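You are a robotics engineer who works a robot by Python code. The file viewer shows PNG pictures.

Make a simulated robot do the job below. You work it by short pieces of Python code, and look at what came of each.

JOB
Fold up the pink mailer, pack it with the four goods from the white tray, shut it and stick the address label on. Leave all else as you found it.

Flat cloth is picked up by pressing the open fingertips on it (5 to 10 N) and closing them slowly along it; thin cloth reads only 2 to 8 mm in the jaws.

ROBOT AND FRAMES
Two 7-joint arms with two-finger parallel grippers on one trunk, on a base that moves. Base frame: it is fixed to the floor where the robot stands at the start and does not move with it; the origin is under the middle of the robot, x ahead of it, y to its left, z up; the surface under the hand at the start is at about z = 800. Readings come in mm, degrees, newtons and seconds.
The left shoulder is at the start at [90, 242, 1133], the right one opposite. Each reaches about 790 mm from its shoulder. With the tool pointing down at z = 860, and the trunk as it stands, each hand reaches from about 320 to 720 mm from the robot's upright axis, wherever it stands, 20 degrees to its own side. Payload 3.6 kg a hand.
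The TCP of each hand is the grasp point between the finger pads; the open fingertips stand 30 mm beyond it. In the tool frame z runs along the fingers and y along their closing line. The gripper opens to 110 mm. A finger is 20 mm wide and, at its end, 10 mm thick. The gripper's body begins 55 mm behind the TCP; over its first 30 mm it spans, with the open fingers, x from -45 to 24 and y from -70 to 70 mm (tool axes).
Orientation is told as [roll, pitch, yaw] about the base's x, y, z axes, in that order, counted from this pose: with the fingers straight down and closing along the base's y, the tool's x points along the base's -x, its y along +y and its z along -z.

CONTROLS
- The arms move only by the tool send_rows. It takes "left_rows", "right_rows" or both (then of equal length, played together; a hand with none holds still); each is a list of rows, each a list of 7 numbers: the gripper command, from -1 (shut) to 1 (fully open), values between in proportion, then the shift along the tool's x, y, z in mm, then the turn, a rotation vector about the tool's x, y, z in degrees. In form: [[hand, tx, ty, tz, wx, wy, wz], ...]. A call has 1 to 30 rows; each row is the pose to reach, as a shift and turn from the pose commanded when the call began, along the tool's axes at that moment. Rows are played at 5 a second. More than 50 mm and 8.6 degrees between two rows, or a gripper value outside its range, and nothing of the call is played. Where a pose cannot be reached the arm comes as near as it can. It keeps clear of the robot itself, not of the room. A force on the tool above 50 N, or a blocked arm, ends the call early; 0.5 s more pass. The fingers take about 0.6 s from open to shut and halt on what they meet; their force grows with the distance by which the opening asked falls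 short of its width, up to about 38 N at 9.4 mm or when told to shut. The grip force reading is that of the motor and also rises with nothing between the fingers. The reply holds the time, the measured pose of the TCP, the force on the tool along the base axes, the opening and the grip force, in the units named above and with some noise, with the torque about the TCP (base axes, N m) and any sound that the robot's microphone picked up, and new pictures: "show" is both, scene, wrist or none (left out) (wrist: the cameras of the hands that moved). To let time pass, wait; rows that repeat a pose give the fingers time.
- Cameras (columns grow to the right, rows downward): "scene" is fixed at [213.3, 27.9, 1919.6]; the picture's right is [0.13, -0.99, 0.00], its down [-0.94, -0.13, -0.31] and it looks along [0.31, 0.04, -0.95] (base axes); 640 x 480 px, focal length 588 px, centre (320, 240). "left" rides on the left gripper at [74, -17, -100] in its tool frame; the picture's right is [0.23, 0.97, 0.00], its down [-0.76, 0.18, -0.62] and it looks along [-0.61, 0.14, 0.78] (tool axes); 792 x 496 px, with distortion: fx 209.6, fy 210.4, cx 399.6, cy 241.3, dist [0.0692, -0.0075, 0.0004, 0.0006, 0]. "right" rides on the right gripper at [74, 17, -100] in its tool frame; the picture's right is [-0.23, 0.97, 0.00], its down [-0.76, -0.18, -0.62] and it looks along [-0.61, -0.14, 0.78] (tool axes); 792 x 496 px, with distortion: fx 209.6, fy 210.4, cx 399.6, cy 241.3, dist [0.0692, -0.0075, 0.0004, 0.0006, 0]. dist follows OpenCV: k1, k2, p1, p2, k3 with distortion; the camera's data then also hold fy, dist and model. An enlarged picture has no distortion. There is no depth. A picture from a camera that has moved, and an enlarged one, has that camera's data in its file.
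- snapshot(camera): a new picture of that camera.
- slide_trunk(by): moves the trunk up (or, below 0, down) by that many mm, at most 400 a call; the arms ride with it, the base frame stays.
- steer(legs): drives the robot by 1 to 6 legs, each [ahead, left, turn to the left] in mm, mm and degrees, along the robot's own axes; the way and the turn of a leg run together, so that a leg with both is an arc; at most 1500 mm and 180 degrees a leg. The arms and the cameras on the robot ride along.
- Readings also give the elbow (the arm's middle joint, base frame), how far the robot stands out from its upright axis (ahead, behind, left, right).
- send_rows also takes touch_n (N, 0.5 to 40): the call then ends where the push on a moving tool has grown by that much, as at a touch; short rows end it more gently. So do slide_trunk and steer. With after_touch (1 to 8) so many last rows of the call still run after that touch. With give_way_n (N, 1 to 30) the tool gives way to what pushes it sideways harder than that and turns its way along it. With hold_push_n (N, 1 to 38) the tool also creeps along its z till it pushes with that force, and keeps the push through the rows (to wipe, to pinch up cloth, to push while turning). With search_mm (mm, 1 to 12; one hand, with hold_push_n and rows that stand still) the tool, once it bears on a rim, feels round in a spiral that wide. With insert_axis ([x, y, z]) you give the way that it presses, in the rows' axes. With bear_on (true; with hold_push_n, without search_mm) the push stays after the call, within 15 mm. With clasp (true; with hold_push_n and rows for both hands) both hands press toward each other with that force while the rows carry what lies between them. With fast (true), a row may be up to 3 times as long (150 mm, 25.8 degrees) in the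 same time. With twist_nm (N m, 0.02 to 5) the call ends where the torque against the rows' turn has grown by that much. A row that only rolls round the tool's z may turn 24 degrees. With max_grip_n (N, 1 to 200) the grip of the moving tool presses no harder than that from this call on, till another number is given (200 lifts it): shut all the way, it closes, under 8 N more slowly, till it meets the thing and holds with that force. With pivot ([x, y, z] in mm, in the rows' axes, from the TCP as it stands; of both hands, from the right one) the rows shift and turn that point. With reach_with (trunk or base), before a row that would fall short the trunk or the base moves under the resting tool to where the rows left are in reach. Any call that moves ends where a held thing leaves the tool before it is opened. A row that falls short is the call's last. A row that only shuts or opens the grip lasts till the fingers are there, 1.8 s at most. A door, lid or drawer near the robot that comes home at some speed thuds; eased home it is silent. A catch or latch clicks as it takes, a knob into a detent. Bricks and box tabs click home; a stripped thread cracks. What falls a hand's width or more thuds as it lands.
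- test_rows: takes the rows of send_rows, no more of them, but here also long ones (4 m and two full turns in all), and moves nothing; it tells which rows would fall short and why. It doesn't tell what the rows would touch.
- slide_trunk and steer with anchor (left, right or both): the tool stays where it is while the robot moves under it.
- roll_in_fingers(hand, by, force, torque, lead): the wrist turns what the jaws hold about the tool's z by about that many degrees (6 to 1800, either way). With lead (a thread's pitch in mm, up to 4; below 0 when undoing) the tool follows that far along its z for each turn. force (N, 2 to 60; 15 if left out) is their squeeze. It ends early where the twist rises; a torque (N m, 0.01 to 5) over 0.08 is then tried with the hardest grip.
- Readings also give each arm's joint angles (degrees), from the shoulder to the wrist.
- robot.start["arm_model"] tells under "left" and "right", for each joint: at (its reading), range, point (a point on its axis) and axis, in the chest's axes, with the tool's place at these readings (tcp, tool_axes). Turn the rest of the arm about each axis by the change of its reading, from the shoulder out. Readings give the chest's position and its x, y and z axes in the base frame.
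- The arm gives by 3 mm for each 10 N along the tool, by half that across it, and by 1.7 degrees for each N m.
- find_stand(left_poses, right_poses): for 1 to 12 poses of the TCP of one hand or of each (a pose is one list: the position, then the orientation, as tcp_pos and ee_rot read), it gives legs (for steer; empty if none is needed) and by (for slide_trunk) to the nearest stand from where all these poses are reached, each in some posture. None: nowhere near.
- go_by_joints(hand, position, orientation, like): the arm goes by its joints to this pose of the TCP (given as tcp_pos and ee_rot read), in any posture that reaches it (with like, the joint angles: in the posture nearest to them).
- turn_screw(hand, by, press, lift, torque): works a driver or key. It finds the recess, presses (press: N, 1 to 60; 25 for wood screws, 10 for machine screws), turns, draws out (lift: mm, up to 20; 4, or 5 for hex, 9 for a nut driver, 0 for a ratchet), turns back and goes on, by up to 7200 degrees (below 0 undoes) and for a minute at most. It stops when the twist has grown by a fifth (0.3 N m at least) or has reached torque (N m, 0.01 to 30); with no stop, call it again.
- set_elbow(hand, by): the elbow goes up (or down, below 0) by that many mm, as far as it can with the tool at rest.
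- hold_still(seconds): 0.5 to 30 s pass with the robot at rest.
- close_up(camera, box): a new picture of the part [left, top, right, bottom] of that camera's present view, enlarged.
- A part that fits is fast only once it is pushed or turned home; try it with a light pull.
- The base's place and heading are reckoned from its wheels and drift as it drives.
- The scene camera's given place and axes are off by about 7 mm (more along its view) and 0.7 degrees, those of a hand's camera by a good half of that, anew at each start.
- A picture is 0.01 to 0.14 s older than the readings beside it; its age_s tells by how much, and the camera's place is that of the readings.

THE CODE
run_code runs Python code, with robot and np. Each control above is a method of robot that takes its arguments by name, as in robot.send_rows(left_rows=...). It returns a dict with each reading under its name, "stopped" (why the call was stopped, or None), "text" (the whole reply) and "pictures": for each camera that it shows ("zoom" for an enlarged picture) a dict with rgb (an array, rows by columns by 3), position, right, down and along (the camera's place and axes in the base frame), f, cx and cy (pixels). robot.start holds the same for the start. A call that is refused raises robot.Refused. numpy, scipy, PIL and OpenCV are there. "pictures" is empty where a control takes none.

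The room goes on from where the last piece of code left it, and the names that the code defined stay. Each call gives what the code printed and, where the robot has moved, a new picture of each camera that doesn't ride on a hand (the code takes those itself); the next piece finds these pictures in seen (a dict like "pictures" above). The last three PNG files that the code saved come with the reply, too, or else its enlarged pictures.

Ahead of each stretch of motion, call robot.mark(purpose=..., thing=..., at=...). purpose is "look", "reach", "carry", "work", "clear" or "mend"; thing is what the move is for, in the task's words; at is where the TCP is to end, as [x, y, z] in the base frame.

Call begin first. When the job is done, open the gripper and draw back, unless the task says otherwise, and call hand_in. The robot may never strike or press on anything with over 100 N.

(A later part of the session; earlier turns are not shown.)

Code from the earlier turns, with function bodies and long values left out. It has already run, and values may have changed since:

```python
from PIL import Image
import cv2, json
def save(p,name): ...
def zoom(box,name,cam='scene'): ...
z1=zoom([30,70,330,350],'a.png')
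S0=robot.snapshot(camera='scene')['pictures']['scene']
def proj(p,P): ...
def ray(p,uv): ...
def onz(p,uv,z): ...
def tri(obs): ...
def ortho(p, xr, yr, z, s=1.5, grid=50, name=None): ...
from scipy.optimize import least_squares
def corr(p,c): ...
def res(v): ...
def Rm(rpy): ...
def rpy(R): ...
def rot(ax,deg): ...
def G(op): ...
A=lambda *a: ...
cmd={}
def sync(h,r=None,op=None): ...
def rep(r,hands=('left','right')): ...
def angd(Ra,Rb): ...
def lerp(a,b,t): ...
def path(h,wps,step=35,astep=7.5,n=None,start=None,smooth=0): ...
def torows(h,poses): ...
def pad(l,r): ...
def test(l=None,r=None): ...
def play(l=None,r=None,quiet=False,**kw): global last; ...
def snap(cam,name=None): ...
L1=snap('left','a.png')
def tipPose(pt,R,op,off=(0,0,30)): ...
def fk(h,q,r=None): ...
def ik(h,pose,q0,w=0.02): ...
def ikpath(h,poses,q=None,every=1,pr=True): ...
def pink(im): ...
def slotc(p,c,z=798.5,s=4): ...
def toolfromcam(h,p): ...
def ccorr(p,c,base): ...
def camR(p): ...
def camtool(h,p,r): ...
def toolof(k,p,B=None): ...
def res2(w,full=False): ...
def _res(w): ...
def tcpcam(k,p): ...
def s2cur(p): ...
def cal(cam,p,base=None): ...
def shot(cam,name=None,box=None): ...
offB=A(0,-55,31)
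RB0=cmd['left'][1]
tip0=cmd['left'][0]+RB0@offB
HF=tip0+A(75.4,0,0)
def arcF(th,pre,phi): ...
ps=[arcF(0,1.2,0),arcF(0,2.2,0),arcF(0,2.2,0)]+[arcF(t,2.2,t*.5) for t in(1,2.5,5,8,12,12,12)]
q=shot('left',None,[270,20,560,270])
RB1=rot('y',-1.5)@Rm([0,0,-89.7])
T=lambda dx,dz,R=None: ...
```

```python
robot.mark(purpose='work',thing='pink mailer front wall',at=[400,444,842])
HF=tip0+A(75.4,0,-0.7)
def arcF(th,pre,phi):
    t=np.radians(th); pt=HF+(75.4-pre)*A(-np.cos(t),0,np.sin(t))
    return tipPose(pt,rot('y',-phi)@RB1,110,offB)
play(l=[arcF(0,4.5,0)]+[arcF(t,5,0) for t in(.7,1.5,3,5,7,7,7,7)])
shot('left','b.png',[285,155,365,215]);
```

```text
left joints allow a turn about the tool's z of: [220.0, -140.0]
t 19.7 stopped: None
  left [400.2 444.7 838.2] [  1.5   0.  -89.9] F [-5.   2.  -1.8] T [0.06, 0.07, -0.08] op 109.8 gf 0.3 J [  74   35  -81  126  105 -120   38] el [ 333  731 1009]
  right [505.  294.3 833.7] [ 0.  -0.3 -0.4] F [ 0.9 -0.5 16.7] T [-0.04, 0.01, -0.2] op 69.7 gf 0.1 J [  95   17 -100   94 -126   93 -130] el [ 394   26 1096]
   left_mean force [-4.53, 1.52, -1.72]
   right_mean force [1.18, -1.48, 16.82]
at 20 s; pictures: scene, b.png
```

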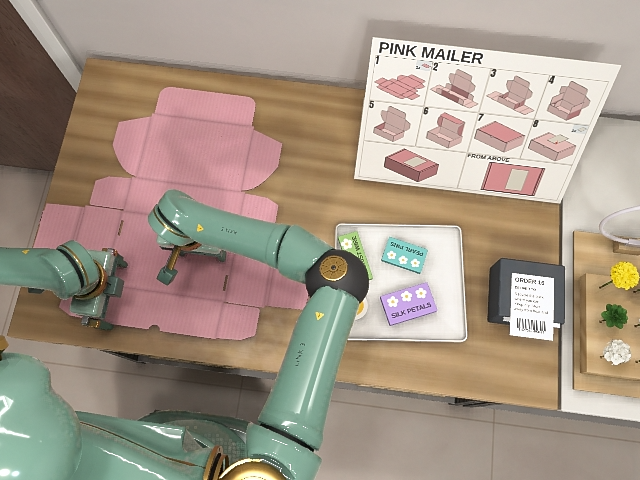

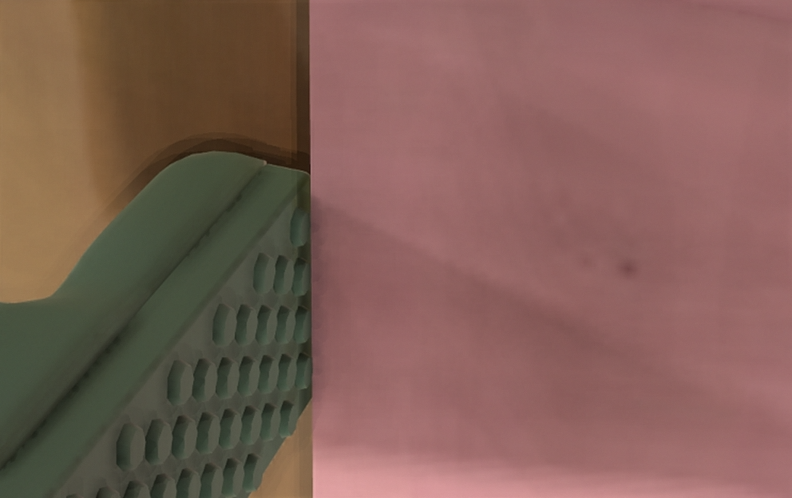

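```python
robot.mark(purpose='work',thing='pink mailer front wall',at=[410,444,895])
play(l=[arcF(t,pr,ph) for t,pr,ph in((9,5.5,2),(12,6,5),(16,6.3,9),(21,6.5,13),(27,6.5,17),(33,6.5,20),(40,6.5,20),(40,6.5,20),(40,6.5,20),(40,6.5,20))])
shot('left','a.png');shot('right','b.png');
```

```text
left joints allow a turn about the tool's z of: [220.0, -120.0]
t 21.8 stopped: None
  left [402.5 445.1 893.2] [ 21.5  -0.2 -89.9] F [-5.6  1.1 -1.1] T [0.06, 0.21, -0.12] op 109.8 gf 0.2 J [  81   35  -84  140   98 -129   55] el [ 346  732 1040]
  right [505.8 295.4 833.1] [ 0.  -0.4 -0.5] F [ 2.5 -1.4 18.5] T [-0.03, -0.03, -0.25] op 69.7 gf 0.2 J [  95   17 -100   94 -126   93 -129] el [ 394   26 1096]
   left_mean force [-6.01, 1.11, -1.09]
   right_mean force [2.3, -1.58, 18.85]
at 22 s; pictures: scene, a.png, b.png
```

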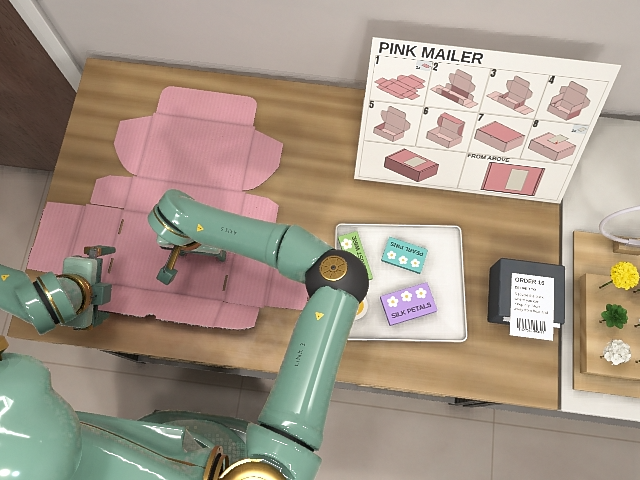

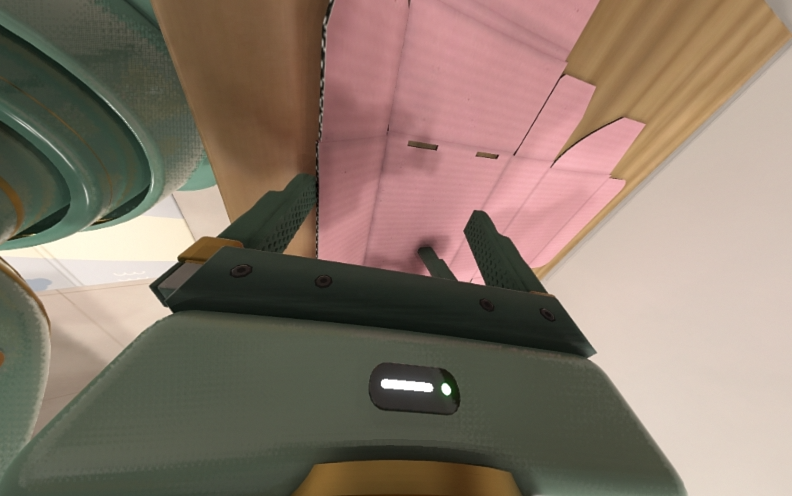

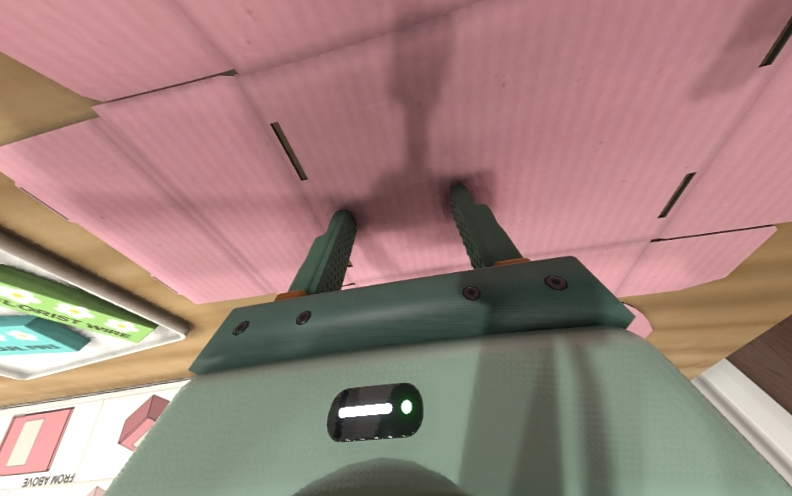

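```python
play(r=[cmd['right']]*3,hold_push_n=30,bear_on=True,quiet=True)
def XF(x,h,phi): return tipPose(HF+A(x,0,h),rot('y',-phi)@RB1,110,offB)
play(l=[XF(*a) for a in((-46,51,19),(-37,57,17),(-26,61,15),(-13,62,13),(0,62,12),(12,61,12),(23,59,12),(33,56,12),(33,56,12),(33,56,12),(33,56,12))])
qa=shot('left','a.png');shot('right','b.png');
```

```text
right joints allow a turn about the tool's z of: [330.0, -40.0]
left joints allow a turn about the tool's z of: [210.0, -150.0]
t 24.9 stopped: None
  left [496.6 443.3 896.9] [ 13.5  -0.1 -89.8] F [-3.9 -0.8  0.4] T [-0.03, 0.14, -0.02] op 109.8 gf 0.0 J [  80   32  -74  116  103 -122   30] el [ 352  719 1039]
  right [505.8 295.4 833.1] [ 0.  -0.5 -0.5] F [ 2.1 -0.2 30.9] T [-0.1, 0.03, -0.23] op 69.7 gf 0.0 J [  95   17 -100   94 -126   93 -129] el [ 394   27 1095]
   left_mean force [-3.3, -0.27, 0.77]
   right_mean force [2.62, 0.0, 30.25]
at 25 s; pictures: scene, a.png, b.png
```

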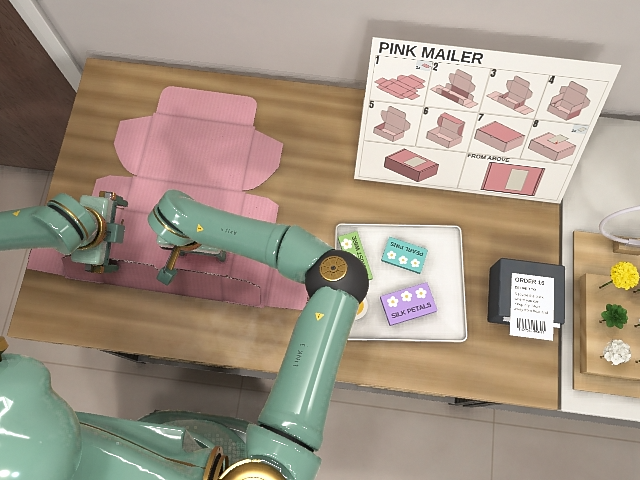

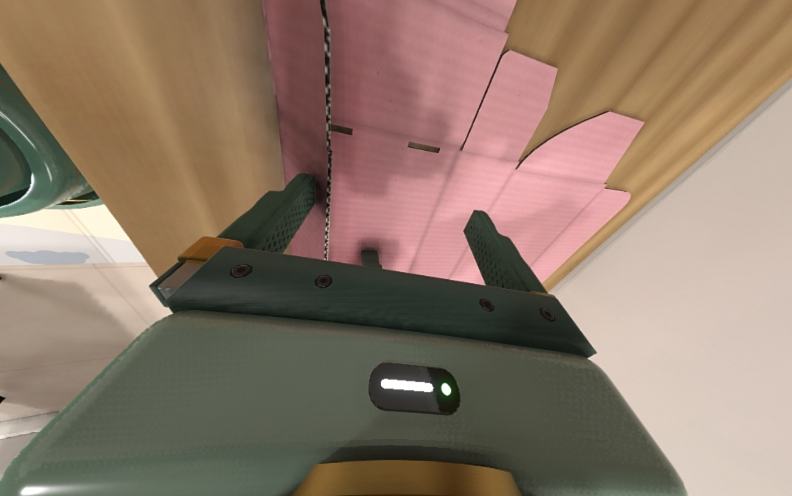

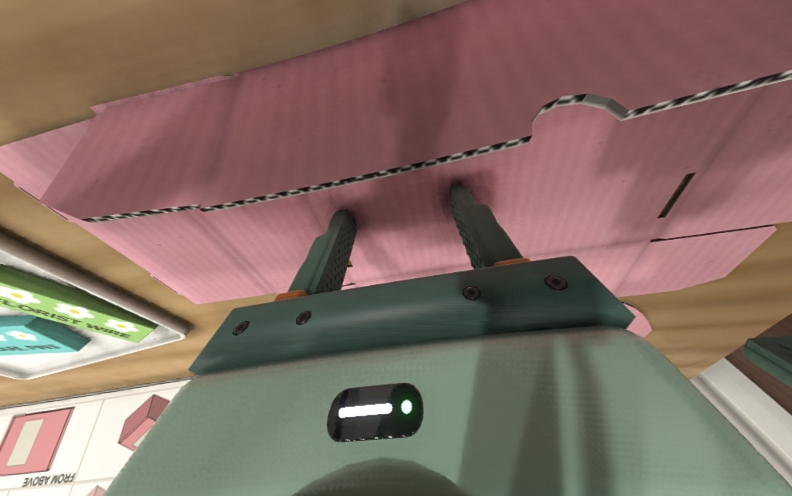

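```python
robot.mark(purpose='clear',thing='pink mailer front wall',at=[440,444,900])
play(l=[XF(*a) for a in((20,57,12),(5,59,11),(-10,60,10),(-22,60,9))])
qa=shot('left','a.png');qb=shot('right','b.png');
a_=ortho(cal('left',L1),(330,680),(340,650),798.2,2.6,20)
b_=ortho(s2cur(z1),(560,880),(150,400),798.2,2.6,20)
c_=np.zeros((a_.shape[0],b_.shape[1],3),np.uint8);c_[:b_.shape[0]]=b_
Image.fromarray(np.hstack([a_,c_])).save('c.png')
```

```text
left joints allow a turn about the tool's z of: [220.0, -140.0]
t 26.7 stopped: None
  left [444.1 443.2 898.5] [ 10.7  -0.1 -89.6] F [ 0.4 -0.2  0.5] T [0.01, 0.07, 0.02] op 109.8 gf 0.1 J [  82   34  -78  126  108 -123   39] el [ 349  727 1050]
  right [505.8 295.4 833.1] [ 0.  -0.4 -0.5] F [ 2.2 -0.1 29.8] T [-0.1, 0.02, -0.2] op 69.7 gf 0.0 J [  95   17 -100   94 -126   93 -129] el [ 394   27 1095]
at 27 s; pictures: scene, a.png, b.png, c.png
```

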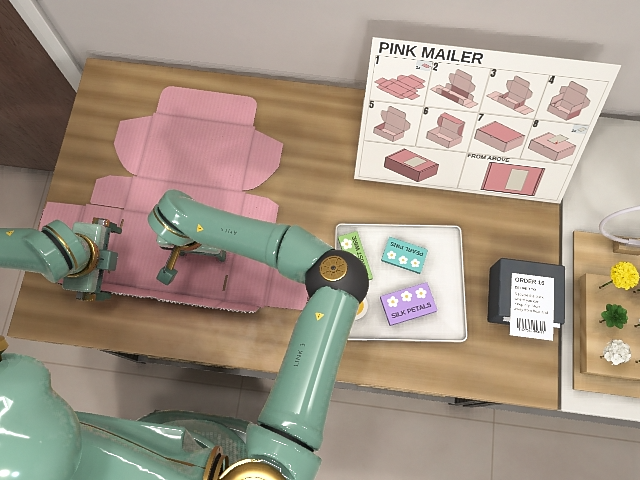

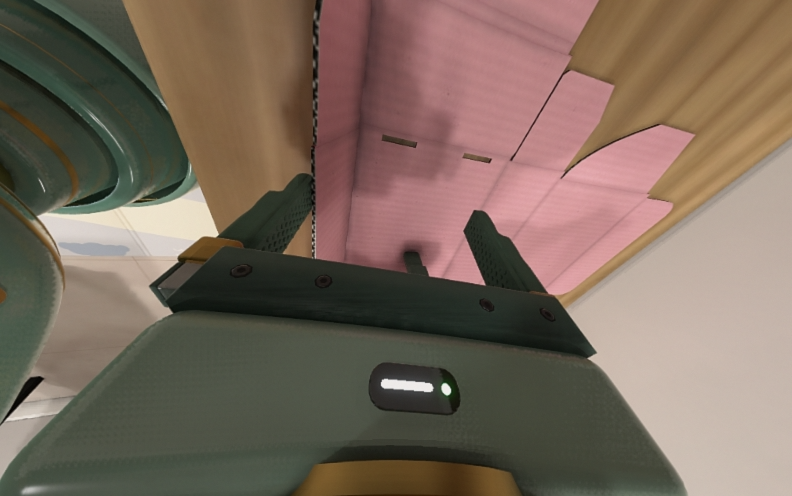

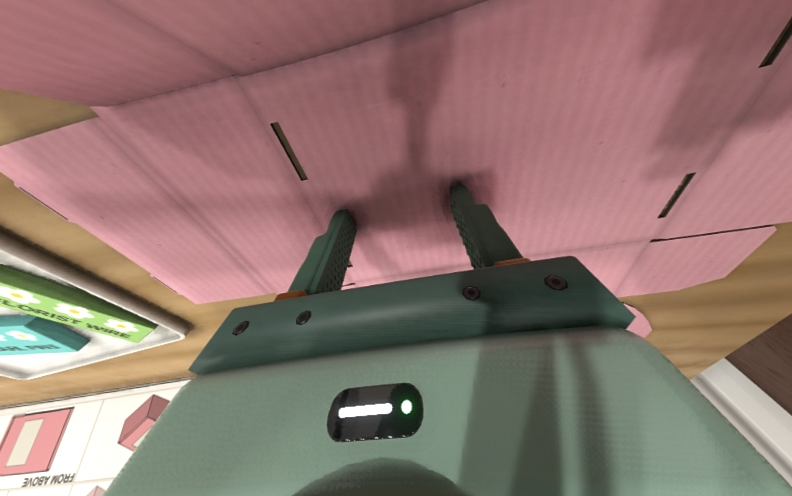

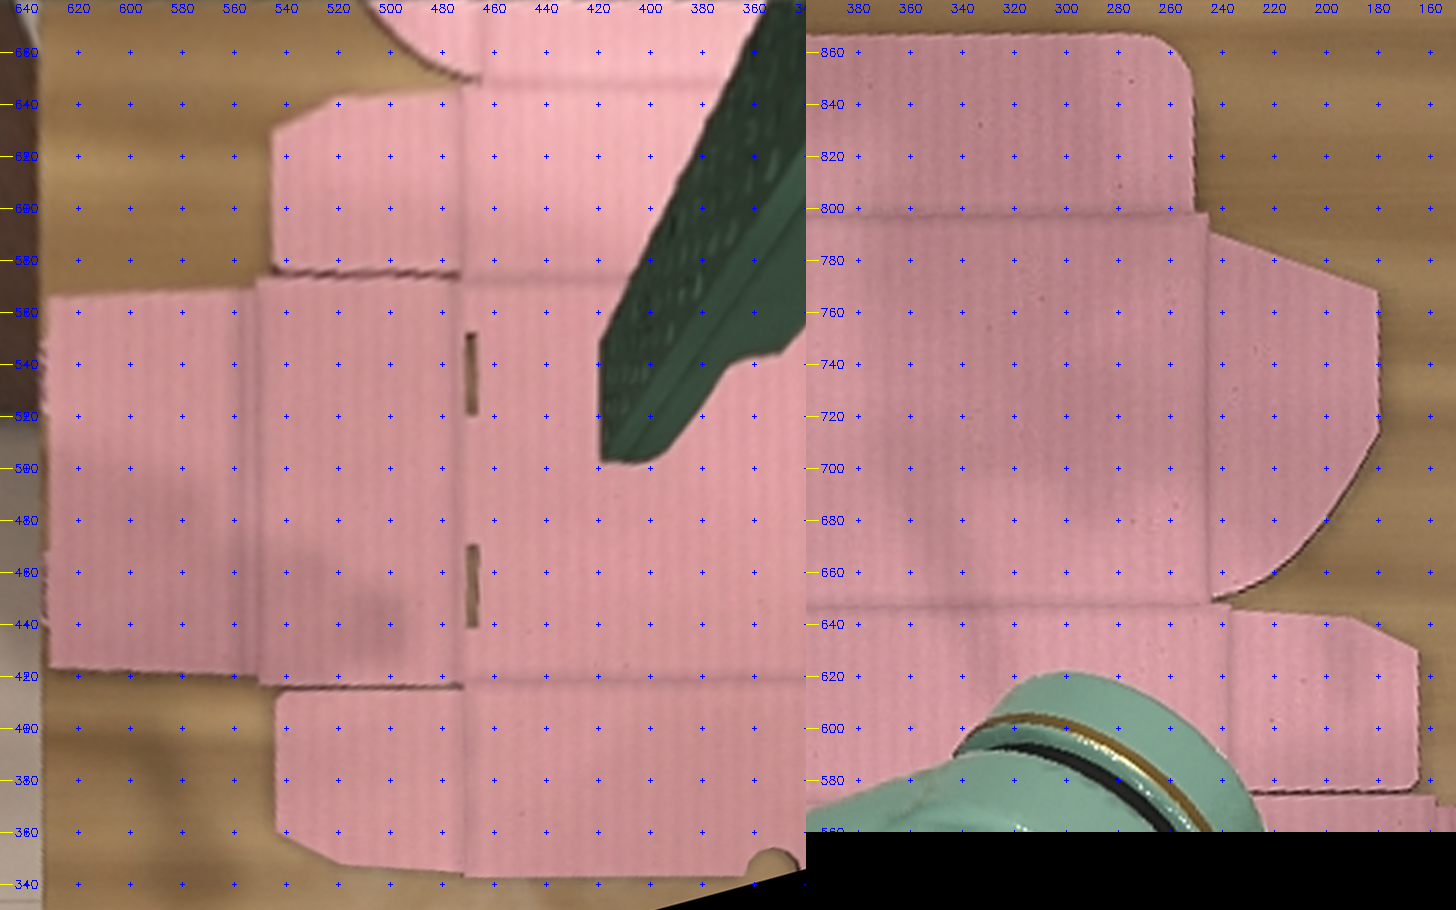

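```python
ZS=2.5; ZB=798.2+ZS
_cal0=cal
def cal(cam,p,base=None):
    q=_cal0(cam,p,base); q['position']=q['position']+A(0,0,ZS); return q
# box frame: origin at the middle of the front crease, u forward, v left, w up (top face of the base = 0)
D=154.3; HW=75.3; VE=117.5; VS=120.3; LID=150.; 
box=dict(x=419.,y=354.,yaw=-1.3,z=ZB,F=68,B=0,eFL=0,eFR=0,eBL=0,eBR=0,sL=0,rL=0,iL=0,sR=0,rR=0,iR=0,lid=0,tuck=0,dL=0,dR=0)
def hinge(p,ax,deg):
    T=np.eye(4);R=rot(ax,deg) if deg else np.eye(3);T[:3,:3]=R;T[:3,3]=np.array(p)-R@np.array(p);return T
def frames(b):
    T=np.eye(4);T[:3,:3]=rot('z',b['yaw']+1e-9);T[:3,3]=[b['x'],b['y'],b['z']];f={'base':T}
    f['F']=T@hinge([0,0,0],'y',b['F']); f['B']=T@hinge([D,0,0],'y',-b['B'])
    f['lid']=f['B']@hinge([D+HW,0,0],'y',-b['lid']); f['tuck']=f['lid']@hinge([D+HW+LID,0,0],'y',-b['tuck'])
    for s,n in((1,'L'),(-1,'R')):
        f['eF'+n]=f['F']@hinge([0,s*VE,0],'x',s*b['eF'+n]); f['eB'+n]=f['B']@hinge([0,s*VE,0],'x',s*b['eB'+n])
        f['s'+n]=T@hinge([0,s*VS,0],'x',s*b['s'+n]); f['r'+n]=f['s'+n]@hinge([0,s*197,0],'x',s*b['r'+n]); f['i'+n]=f['r'+n]@hinge([0,s*204.5,0],'x',s*b['i'+n])
        f['d'+n]=f['lid']@hinge([0,s*110,0],'x',s*b['d'+n])
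    return f
U1=D+HW;U2=U1+LID
OUT={'base':[(0,-VS),(0,VS),(D,VS),(D,-VS)],'F':[(0,-VE),(0,VE),(-HW,VE),(-HW,11),(-HW+11,0),(-HW,-11),(-HW,-VE)],'B':[(D,-VE),(D,VE),(U1,VE),(U1,-VE)],
 'lid':[(U1,-110),(U1,110),(U2,110),(U2,-110)],'tuck':[(U2,-105),(U2,105),(U2+53,103),(U2+64,98),(U2+69,87),(U2+69,-87),(U2+64,-98),(U2+53,-103)]}
for s,n in((1,'L'),(-1,'R')):
    e=[(3,VE),(3,186),(6,190),(58,190),(70.5,165),(73.5,VE)]
    OUT['eF'+n]=[(-a,s*c) for a,c in e];OUT['eB'+n]=[(D+a,s*c) for a,c in e]
    OUT['s'+n]=[(-1,s*VS),(-1,s*197),(D+1,s*197),(D+1,s*VS)];OUT['r'+n]=[(3,s*197),(3,s*204.5),(D-3,s*204.5),(D-3,s*197)]
    OUT['i'+n]=[(3,s*204.5),(6,s*277),(D-6,s*277),(D-3,s*204.5)]
    OUT['d'+n]=[(U1+2,s*110),(U1+12,s*135),(U1+35,s*157),(U1+67,s*175),(U1+120,s*175),(U2-7,s*110)]
SLOT=[[(u0,s*113),(u0+31,s*113),(u0+31,s*117),(u0,s*117)] for u0 in(20.8,102.4) for s in(1,-1)]
def W(b,panel,u,v,w=0): return (frames(b)[panel]@A(u,v,w,1))[:3]
def overlay(p,b=None,name=None,sc=1,only=None):
    b=b or box; im=np.asarray(p['rgb']).astype(np.uint8).copy(); f=frames(b)
    if sc!=1: im=cv2.resize(im,None,fx=sc,fy=sc,interpolation=cv2.INTER_CUBIC)
    for k,o in list(OUT.items())+[('base',s) for s in SLOT]:
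        if only and k not in only: continue
        P=np.array([(f[k]@A(u,v,0,1))[:3] for u,v in o+o[:1]])
        for a,c in zip(P,P[1:]):
            uv=proj(p,np.linspace(a,c,12))*sc-.5
            for m,n_ in zip(uv,uv[1:]):
                if np.isfinite(m).all() and np.isfinite(n_).all() and abs(np.r_[m,n_]).max()<5000: cv2.line(im,tuple((m*8).astype(int)),tuple((n_*8).astype(int)),(0,255,255),1,cv2.LINE_AA,3)
    if name: Image.fromarray(im).save(name)
    return im
def fit(keys,obs,b=None,pr=True):
    "obs: (picture,(col,row),panel,u,v[,w]) points, or (picture,(col,row),panel,(u,v),(u,v)) on an edge"
    b=b or box; x0=np.array([b[k] for k in keys],float)
    def f(x):
        c=dict(b);c.update(zip(keys,x));o=[];fr=frames(c)
        for ob in obs:
            p,uv,pn=ob[:3];d=ray(p,uv);Wp=lambda t:(fr[pn]@A(*(list(t)+[0])[:3],1))[:3]
            if isinstance(ob[3],tuple):
                a,e=Wp(ob[3]),Wp(ob[4]);n=np.cross(d,e-a);o.append((a-p['position'])@n/np.linalg.norm(n))
            else: o+=list(np.cross(Wp(ob[3:])-p['position'],d))
        return np.r_[o,(x-x0)*0.003]
    s=least_squares(f,x0);b.update(zip(keys,map(float,s.x)))
    if pr: print({k:round(b[k],1) for k in keys},'max res %.1f'%abs(s.fun).max())
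qa=shot('left');qb=shot('right');qs=shot('scene',None,[30,70,330,350])
fit(['x','y','yaw'],[(qa,(399,141),'base',36.3,115),(qa,(477,158),'base',117.9,115),(qb,(289,151),'base',36.3,-115),(qb,(677,195),'base',117.9,115)])
fit(['F'],[(qa,(315,100),'F',(-HW,0,-1.4),(-HW,100,-1.4)),(qa,(313,230),'F',(-HW,0,-1.4),(-HW,100,-1.4))])
overlay(qa,name='a.png');overlay(qb,name='b.png');overlay(qs,name='c.png',sc=1.5);
```

```text
{'x': 419.3, 'y': 356.1, 'yaw': -1.0} max res 1.0
{'F': 70.6} max res 0.8
at 27 s; pictures: a.png, b.png, c.png
```

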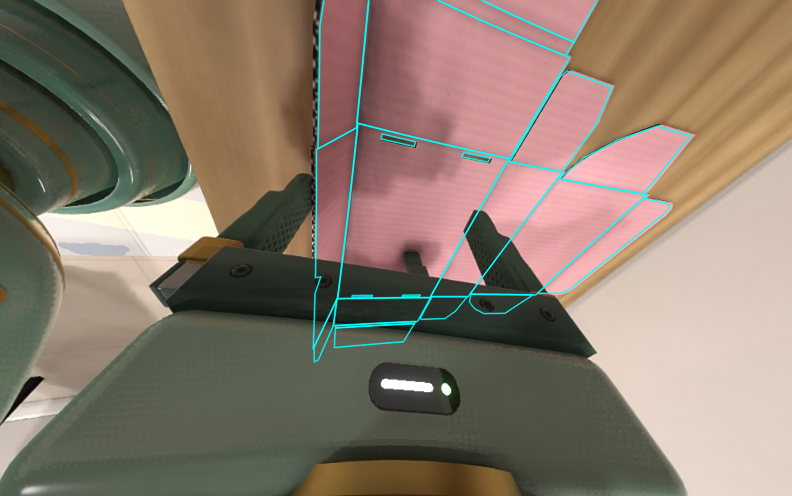

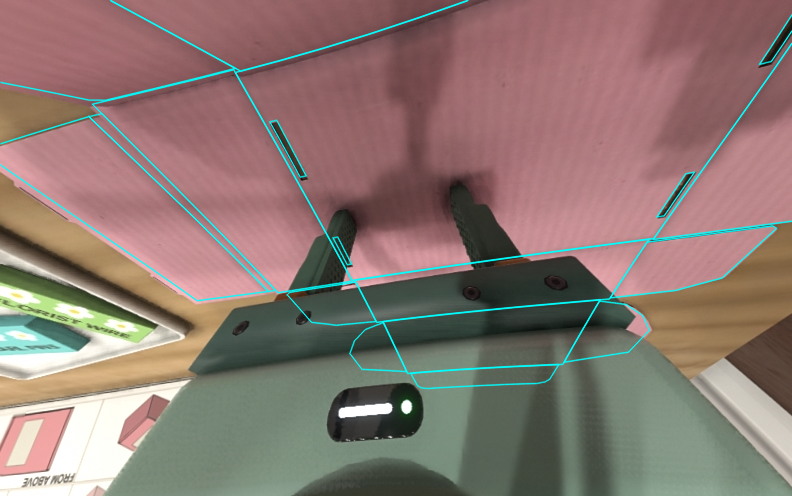

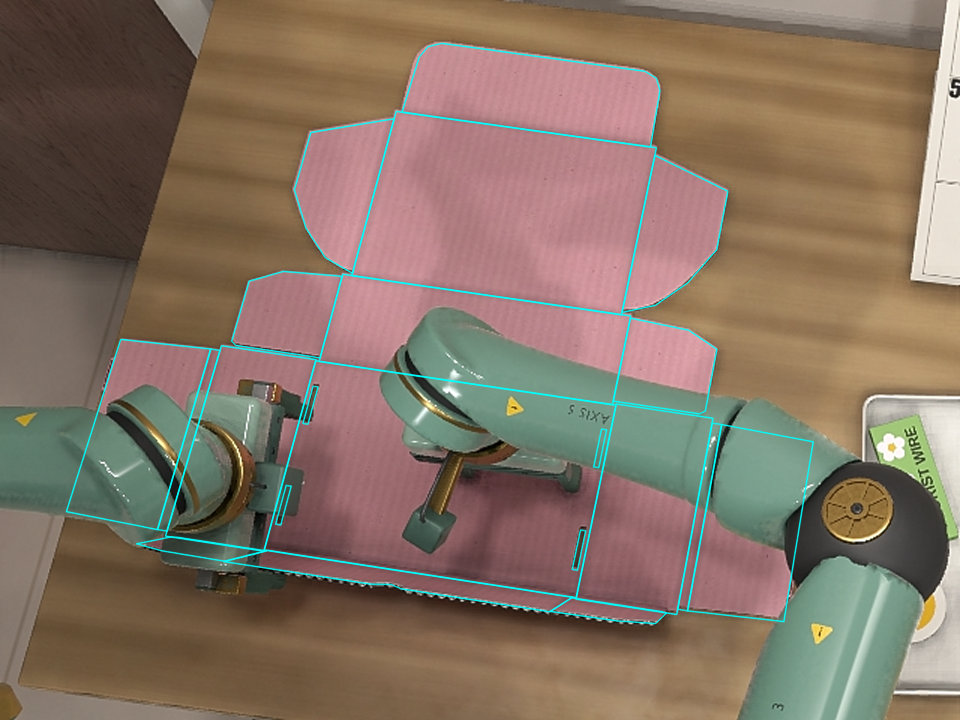

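```python
robot.mark(purpose='work',thing='pink mailer front wall',at=[520,443,870])
def onF(th,r=63,phi=10,t=2.5):
    b=dict(box,F=th); return tipPose(W(b,'F',-r,87,-t),rot('y',-phi)@RB1,110,offB)
play(l=[onF(t) for t in(80,95,110,124,136,146,152,152,152,152)])
qa=shot('left');qb=shot('right');overlay(qb,dict(box,F=152),name='a.png')
robot.mark(purpose='clear',thing='pink mailer front wall',at=[445,443,900])
play(l=[onF(t) for t in(140,122,104,88,76,70)])
qa=shot('left');qb=shot('right');overlay(qa,dict(box,F=90),name='b.png');overlay(qb,dict(box,F=90),name='c.png');
```

```text
left joints allow a turn about the tool's z of: [190.0, -150.0]
t 28.8 stopped: None
  left [522.9 442.1 877.4] [ 10.1   0.  -90. ] F [-6.9  1.1 10.5] T [0.04, 0.83, -0.12] op 109.8 gf 0.2 J [  77   30  -72  107  102 -120   22] el [ 354  704 1026]
  right [505.6 295.4 833.1] [ 0.  -0.6 -0.5] F [ 4.6  0.  29.4] T [-0.14, 0.03, -0.23] op 69.7 gf 0.1 J [  95   17 -100   93 -127   93 -129] el [ 398   25 1093]
   left_mean force [-7.56, 0.66, 13.49]
   right_mean force [5.12, 0.1, 29.26]
left joints allow a turn about the tool's z of: [220.0, -140.0]
t 30.6 stopped: None
  left [446.3 443.2 900.9] [ 11.9   0.  -89.8] F [ 0.1  0.  -0.1] T [0.01, 0.02, -0.01] op 109.8 gf 0.0 J [  82   34  -77  126  108 -124   40] el [ 354  726 1046]
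  right [505.7 295.4 833.1] [ 0.  -0.5 -0.5] F [ 2.4  0.5 29.6] T [-0.13, 0.05, -0.25] op 69.7 gf 0.0 J [  95   17 -100   94 -127   93 -129] el [ 398   25 1093]
at 31 s; pictures: scene, a.png, b.png, c.png
```

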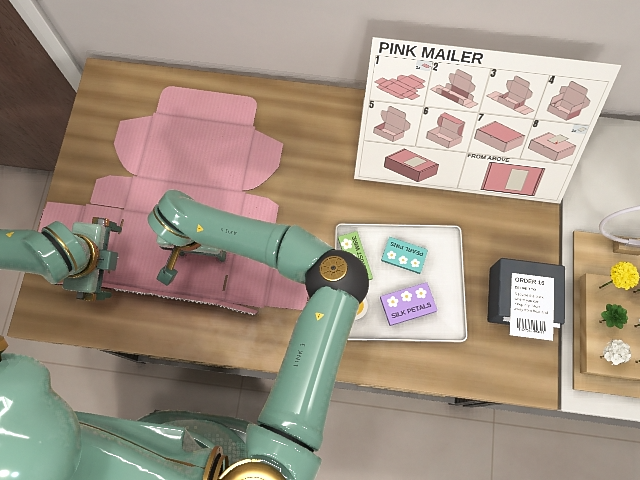

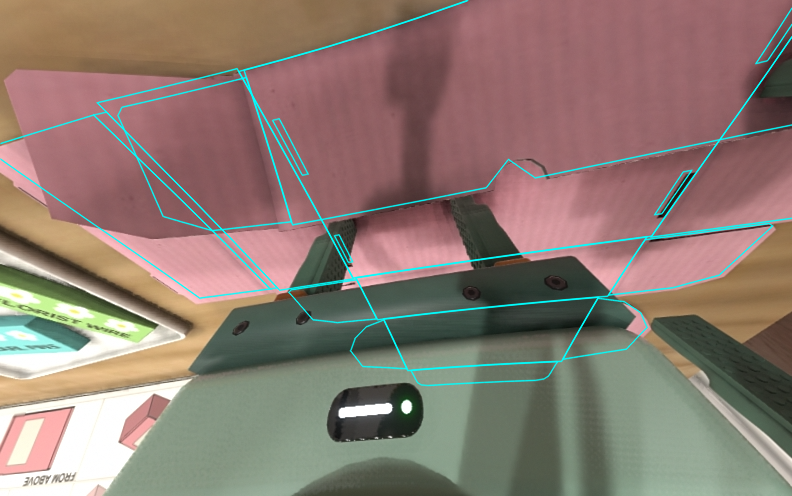

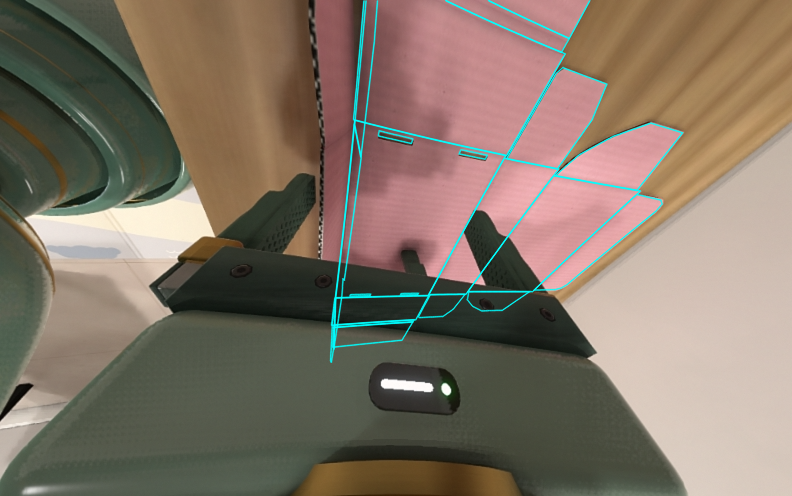

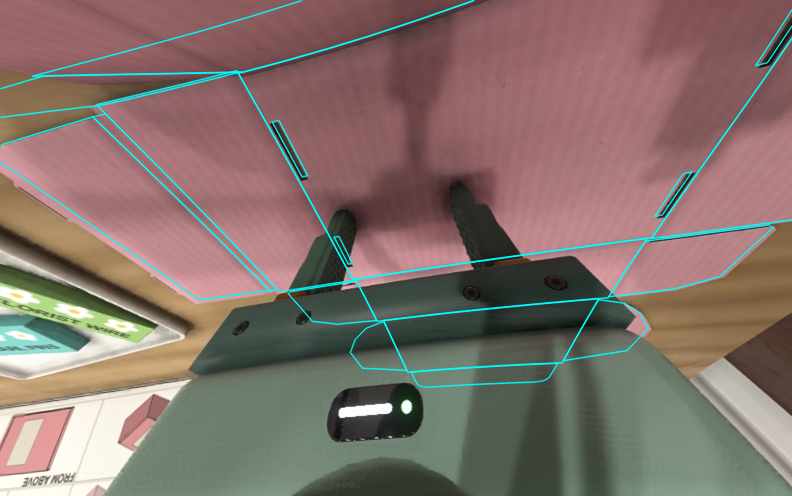

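```python
fit(['F'],[(qa,(315,50),'F',(-HW,0,-1.4),(-HW,100,-1.4)),(qa,(321,230),'F',(-HW,0,-1.4),(-HW,100,-1.4))])
qs=shot('scene',None,[45,230,285,350])
overlay(qa,name='a.png');overlay(qb,name='b.png');overlay(qs,name='c.png',sc=1.8);
```

```text
{'F': 74.1} max res 1.6
at 31 s; pictures: a.png, b.png, c.png
```

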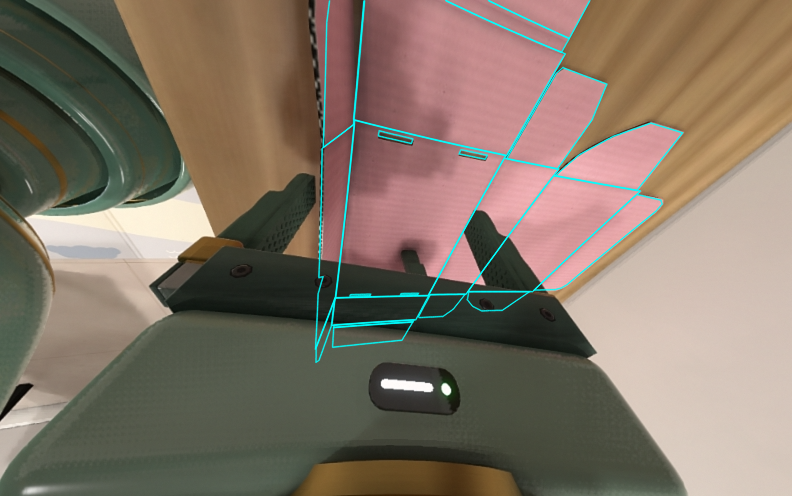

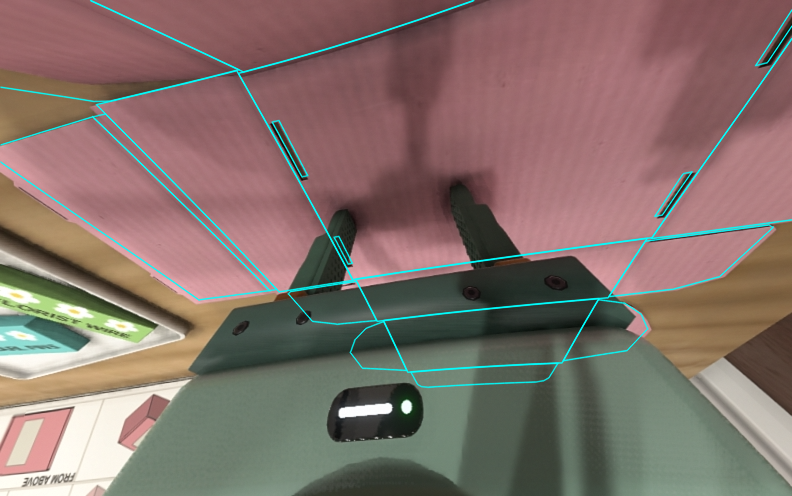

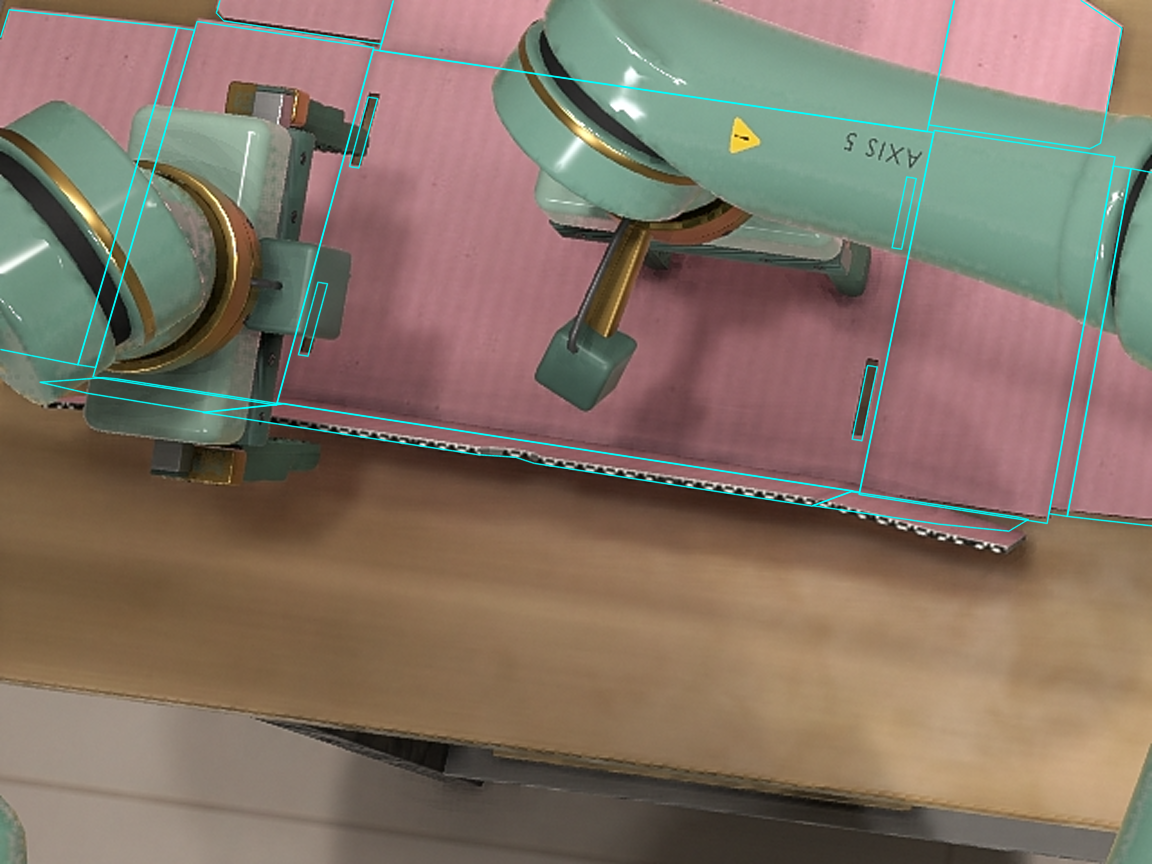

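```python
box.update(eFL=-6,eFR=-6,F=75)
pe=W(box,'dL',U1+82,175); print(pe)
for yaw in(0,-180):
  for pitch in(0,-10,-20,-30):
    R=rot('y',pitch)@Rm([0,0,yaw]); s=1 if yaw==0 else -1
    ps=tipPose(pe,R,60,(0,s*30,31)); print(yaw,pitch,ps[0],end=' ')
    mid=[ps[0]+A(-100,0,100),Rm([0,0,(yaw-90)/2]),60]
    test([mid,ps])
print(robot.find_stand(left_poses=[[735,500,831,0,0,0]],right_poses=[[505,295,833,0,0,0]])['text'])
for uv in [(100,351),(140,362),(125,355)]: print(onz(s2cur(S0),uv,0),onz(s2cur(S0),uv,700))
```

```text
[734.  525.4 800.7]
0 0 [734.  495.4 831.7] left hand would fall short: row 2 (row 2: the arm is stretched; short by 67.0 mm and 21.0 degrees; the last pose is in reach with the trunk moved by -250.0 mm; with reach_with the robot looks for a place from which the rows are in reach)
0 -10 [728.6 495.4 831.2] left hand would fall short: row 2 (row 2: the arm is stretched; short by 27.0 mm and 9.0 degrees; the last pose is in reach with the trunk moved by -150.0 mm; with reach_with the robot looks for a place from which the rows are in reach)
0 -20 [723.4 495.4 829.8] every row is in reach
0 -30 [718.5 495.4 827.5] every row is in reach
-180 0 [734.  495.4 831.7] left hand would fall short: row 2 (row 2: the arm is stretched; short by 67.0 mm and 21.0 degrees; the last pose is in reach with the trunk moved by -250.0 mm; with reach_with the robot looks for a place from which the rows are in reach)
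-180 -10 [728.6 495.4 831.2] left hand would fall short: row 2 (row 2: the arm is stretched; short by 27.0 mm and 9.0 degrees; the last pose is in reach with the trunk moved by -150.0 mm; with reach_with the robot looks for a place from which the rows are in reach)
-180 -20 [723.4 495.4 829.8] every row is in reach
-180 -30 [718.5 495.4 827.5] every row is in reach
legs: [[0.0, 75.0, 0.0], [0.0, 0.0, -15.0]]
by: -200.0
[350.2 753.2   0. ] [301.5 487.3 700. ]
[333.4 617.7   0. ] [290.9 401.3 700. ]
[348.6 670.5   0. ] [300.5 434.8 700. ]
at 31 s; pictures: scene
```

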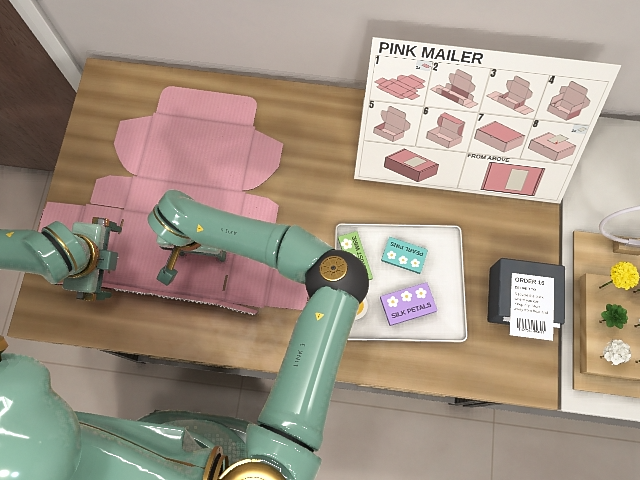

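```python
from matplotlib.path import Path as MP
def boxpts(x,y,z,st=7):
    g=[np.linspace(a,b,max(2,int(np.ceil((b-a)/st))+1)) for a,b in(x,y,z)]
    P=np.stack(np.meshgrid(*g,indexing='ij'),-1).reshape(-1,3)
    m=np.zeros(len(P),bool)
    for i,(a,b) in enumerate((x,y,z)): m|=np.isclose(P[:,i],a)|np.isclose(P[:,i],b)
    return P[m]
_body=boxpts((-45,24),(-58,58),(-125,-55))
_wr=np.array([[52*np.cos(a),52*np.sin(a),z] for a in np.linspace(0,6.28,28) for z in np.arange(-245,-124,10)])
def handpts(h,op):
    s=-1 if h=='left' else 1; o=op/2; d={'body':_body,'wrist':_wr,'cam':np.vstack([boxpts((56,94),(s*17-19,s*17+19),(-122,-82)),boxpts((24,60),(s*10-8,s*10+8),(-135,-110))])}
    for n,k in(('f+',1),('f-',-1)):
        d[n]=np.vstack([boxpts((-10,10),(o,o+10),(5,31),4),boxpts((-10,10),(o,o+15),(-55,5),4)])*A(1,k,1)
    return d
def pdist(P,b,panels=None):
    "distance of points from each panel's slab"
    f=frames(b);out={}
    for k in(panels or OUT):
        Q=(P-f[k][:3,3])@f[k][:3,:3];o=np.array(OUT[k],float)
        ins=MP(o).contains_points(Q[:,:2]);a=o;e=np.roll(o,-1,0)-o
        t=np.clip(((Q[:,None,:2]-a)*e).sum(-1)/(e*e).sum(-1),0,1);de=np.linalg.norm(Q[:,None,:2]-a-t[...,None]*e,axis=-1).min(1);de[ins]=0
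        dz=abs(Q[:,2]+1.5)-1.5
        out[k]=np.where(ins,dz,np.hypot(de,np.maximum(dz,0))).min()
    return out
def clear(h,pose,b,lim=12):
    o=[]
    for n,P in handpts(h,pose[2]).items():
        Pw=P@pose[1].T+pose[0]; on=(Pw[:,1]<636)&(Pw[:,0]>296)
        if on.any() and Pw[on,2].min()-798<lim: o.append('%s/table %.0f'%(n,Pw[on,2].min()-798))
        o+=['%s/%s %.0f'%(n,k,d) for k,d in pdist(Pw,b).items() if d<lim]
    return ', '.join(o)
def Rfrom(z,y):
    z=np.array(z,float);z/=np.linalg.norm(z);y=np.array(y,float);y-=z*(y@z);y/=np.linalg.norm(y);return np.array([np.cross(y,z),y,z]).T
# left hand on the left dust flap: pad f- (camera on the far side) under the flap
RC=168
def onD(al,be,psi,gam,s,op,pre=0,b0=None):
    b=dict(b0 or box,B=al,dL=be);F_=frames(b)['dL'];e1,d,m=F_[:3,0],F_[:3,1],F_[:3,2]
    c=W(b,'dL',D+RC,175-pre,-3);ps,g=np.radians([psi,gam])
    a=np.cos(ps)*d+np.sin(ps)*m;nrm=-np.sin(ps)*d+np.cos(ps)*m
    w_=np.cos(g)*a+np.sin(g)*e1;R=Rfrom(-w_,nrm)
    low=c-a*s
    k=np.clip(-gam/28,-1,1)
    return tipPose(low,R,op,(-10*k,-op/2,31)),b
seq=[(0,0,87.5,-28,0,110),(1,8,76,-28,0,110),(2,18,55,-28,0,110),(3,30,28,-30,1,100),(4,38,5,-30,4,70),(4,38,0,-30,42,25),(4,38,0,-30,42,3),(20,35,0,-30,42,3),(45,30,0,-30,42,3),(70,25,0,-30,42,3),(80,20,0,-5,55,14),(85,15,0,12,60,3),(110,5,0,12,60,3),(130,0,0,12,60,3),(148,-5,0,12,60,3)]
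ps=[onD(*a) for a in seq]
up=[ps[0][0][0]+A(0,8,25),ps[0][0][1],110]
app=path('left',[[A(470,470,935),Rm([0,0,-100]),110],[A(640,480,900),rot('y',-22)@Rm([0,0,-170]),110],up])
q=ikpath('left',app,every=5)[-1]
qs_=ikpath('left',[p for p,b in ps],q)
for a,(p,b) in zip(seq,ps): print(a,p[0],clear('left',p,b))
test(app[::3]+[p for p,b in ps]);
```

```text
Traceback (most recent call last):
  File "code34", line 2, in <module>
    from matplotlib.path import Path as MP
ModuleNotFoundError: No module named 'matplotlib'
at 31 s; pictures: none, as the robot has not moved
```

```python
def inpoly(o,Q):
    a=o;b=np.roll(o,-1,0);x=Q[:,0:1];y=Q[:,1:2]
    with np.errstate(all='ignore'): c=((a[:,1]>y)!=(b[:,1]>y))&(x<(b[:,0]-a[:,0])*(y-a[:,1])/(b[:,1]-a[:,1])+a[:,0])
    return c.sum(1)%2==1
def boxpts(x,y,z,st=7):
    g=[np.linspace(a,b,max(2,int(np.ceil((b-a)/st))+1)) for a,b in(x,y,z)]
    P=np.stack(np.meshgrid(*g,indexing='ij'),-1).reshape(-1,3)
    m=np.zeros(len(P),bool)
    for i,(a,b) in enumerate((x,y,z)): m|=np.isclose(P[:,i],a)|np.isclose(P[:,i],b)
    return P[m]
_body=boxpts((-45,24),(-58,58),(-125,-55))
_wr=np.array([[52*np.cos(a),52*np.sin(a),z] for a in np.linspace(0,6.28,28) for z in np.arange(-245,-124,10)])
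def handpts(h,op):
    s=-1 if h=='left' else 1; o=op/2; d={'body':_body,'wrist':_wr,'cam':np.vstack([boxpts((56,94),(s*17-19,s*17+19),(-122,-82)),boxpts((24,60),(s*10-8,s*10+8),(-135,-110))])}
    for n,k in(('f+',1),('f-',-1)):
        d[n]=np.vstack([boxpts((-10,10),(o,o+10),(5,31),4),boxpts((-10,10),(o,o+15),(-55,5),4)])*A(1,k,1)
    return d
def pdist(P,b,panels=None):
    f=frames(b);out={}
    for k in(panels or OUT):
        Q=(P-f[k][:3,3])@f[k][:3,:3];o=np.array(OUT[k],float)
        if abs(Q[:,2]).min()>40: continue
        ins=inpoly(o,Q[:,:2]);a=o;e=np.roll(o,-1,0)-o
        t=np.clip(((Q[:,None,:2]-a)*e).sum(-1)/(e*e).sum(-1),0,1);de=np.linalg.norm(Q[:,None,:2]-a-t[...,None]*e,axis=-1).min(1);de[ins]=0
        dz=abs(Q[:,2]+1.5)-1.5
        out[k]=np.where(ins,dz,np.hypot(de,np.maximum(dz,0))).min()
    return out
def clear(h,pose,b,lim=12):
    o=[]
    for n,P in handpts(h,pose[2]).items():
        Pw=P@pose[1].T+pose[0]; on=(Pw[:,1]<636)&(Pw[:,0]>296)
        if on.any() and Pw[on,2].min()-798<lim: o.append('%s/table %.0f'%(n,Pw[on,2].min()-798))
        o+=['%s/%s %.0f'%(n,k,d) for k,d in pdist(Pw,b).items() if d<lim]
    return ', '.join(o)
def Rfrom(z,y):
    z=np.array(z,float);z/=np.linalg.norm(z);y=np.array(y,float);y-=z*(y@z);y/=np.linalg.norm(y);return np.array([np.cross(y,z),y,z]).T
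RC=168
def onD(al,be,psi,gam,s,op,pre=0,b0=None):
    b=dict(b0 or box,B=al,dL=be);F_=frames(b)['dL'];e1,d,m=F_[:3,0],F_[:3,1],F_[:3,2]
    c=W(b,'dL',D+RC,175-pre,-3);ps,g=np.radians([psi,gam])
    a=np.cos(ps)*d+np.sin(ps)*m;nrm=-np.sin(ps)*d+np.cos(ps)*m
    w_=np.cos(g)*a+np.sin(g)*e1;R=Rfrom(-w_,nrm)
    k=np.clip(-gam/28,-1,1)
    return tipPose(c-a*s,R,op,(-10*k,-op/2,31)),b
seq=[(0,0,87.5,-28,0,110),(1,8,76,-28,0,110),(2,18,55,-28,0,110),(3,30,28,-30,1,100),(4,38,5,-30,4,70),(4,38,0,-30,42,25),(4,38,0,-30,42,3),(20,35,0,-30,42,3),(45,30,0,-30,42,3),(70,25,0,-30,42,3),(80,20,0,-5,55,14),(85,15,0,12,60,3),(110,5,0,12,60,3),(130,0,0,12,60,3),(148,-5,0,12,60,3)]
ps=[onD(*a) for a in seq]
up=[ps[0][0][0]+A(0,8,25),ps[0][0][1],110]
app=path('left',[[A(470,470,935),Rm([0,0,-100]),110],[A(640,480,900),rot('y',-22)@Rm([0,0,-170]),110],up])
q=ikpath('left',app,every=5)[-1]
qs_=ikpath('left',[p for p,b in ps],q)
for a,(p,b) in zip(seq,ps): print(a,p[0],clear('left',p,b))
test(app[::3]+[p for p,b in ps]);
```

```text
0 [  82   34  -73  116  116 -125   26] err 0.0 el [ 350  728 1052] 
5 [  78   28  -64   98  112 -134  -17] err 0.0 el [ 359  698 1033] 
10 [  73   22  -55   84   83 -117  -78] err 0.0 el [ 358  670 1005] 
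14 [  79    9  -57   44   65  -79 -128] err 0.0 el [ 383  602 1029] 
0 [  78    7  -58   40   63  -74 -131] err 0.0 el [ 381  588 1023] 
1 [  77   10  -57   45   66  -75 -129] err 0.0 el [ 379  606 1020] 
2 [  75   15  -51   52   73  -73 -132] err 0.0 el [ 372  634 1014] 
3 [  70   20  -43   57   82  -68 -137] err 0.0 el [356 665 998] 
4 [  66   21  -33   54   96  -65 -150] err 0.0 el [345 672 982] 
5 [  64   16  -29   43  100  -62 -163] err 0.0 el [347 648 971] 
6 [  65   16  -28   40  102  -63 -166] err 0.0 el [348 646 973] 
7 [  54   19  -22   60  102  -55 -175] err 0.0 el [310 668 932] LIMIT [7]
8 [  41   15   -6   75  114  -57 -202] err 0.0 el [262 655 885] LIMIT [7]
9 [  33    9    5   80  133  -73 -226] err 0.0 el [231 626 859] LIMIT [7]
10 [  38   20   -4   86  128  -82 -215] err 0.0 el [246 681 884] LIMIT [7]
11 [  46   27  -12   86  127  -90 -208] err 0.0 el [271 710 917] LIMIT [7]
12 [  34   25   -4   97  132  -98 -231] err 0.0 el [224 706 883] LIMIT [7]
13 [  23   22    3  105  133 -103 -250] err 0.0 el [177 691 856] LIMIT [7]
14 [  15   17    8  108  131 -110 -270] err 0.0 el [139 669 838] LIMIT [7]
(0, 0, 87.5, -28, 0, 110) [738.  471.8 832.1] f+/table 4, f+/lid 2, f-/table -1, f-/dL 0
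(1, 8, 76, -28, 0, 110) [737.3 473.8 847.2] f-/table 11, f-/dL 0
(2, 18, 55, -28, 0, 110) [735.8 479.9 870.3] f-/dL 0
(3, 30, 28, -30, 1, 100) [732.7 492.2 891.6] f-/dL 0
(4, 38, 5, -30, 4, 70) [731.5 510.  894. ] f-/dL 0
(4, 38, 0, -30, 42, 25) [734.1 497.8 853.1] f-/dL 0
(4, 38, 0, -30, 42, 3) [734.8 504.6 844.4] body/table 12, f+/dL -0, f-/dL 0
(20, 35, 0, -30, 42, 3) [717.5 506.5 884.2] f+/dL -0, f-/dL -0
(45, 30, 0, -30, 42, 3) [671.9 509.8 933.1] f+/dL -0, f-/dL -0
(70, 25, 0, -30, 42, 3) [611.1 513.  959.6] f+/dL -0, f-/dL 0
(80, 20, 0, -5, 55, 14) [587.7 500.3 968.3] f+/dL 11, f-/lid 10, f-/dL -0
(85, 15, 0, 12, 60, 3) [583.2 498.5 971. ] f+/lid 4, f+/dL -0, f-/lid 4, f-/dL -0
(110, 5, 0, 12, 60, 3) [516.4 500.6 960.1] f+/lid 4, f+/dL -0, f-/lid 4, f-/dL -0
(130, 0, 0, 12, 60, 3) [468.  501.5 932.1] f+/lid 4, f+/dL -0, f-/lid 4, f-/dL -0
(148, -5, 0, 12, 60, 3) [434.3 501.8 894.9] f+/lid 4, f+/dL -0, f-/lid 4, f-/dL 0
left hand would fall short: row 14, 15, 16, 17, 18 (row 14: joint 7 at its end (1 is at the shoulder); short by 66.0 mm and 27.0 degrees; another posture of the arm reaches the last pose; with reach_with the robot looks for a place from which the rows are in reach)
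at 31 s; pictures: scene
```

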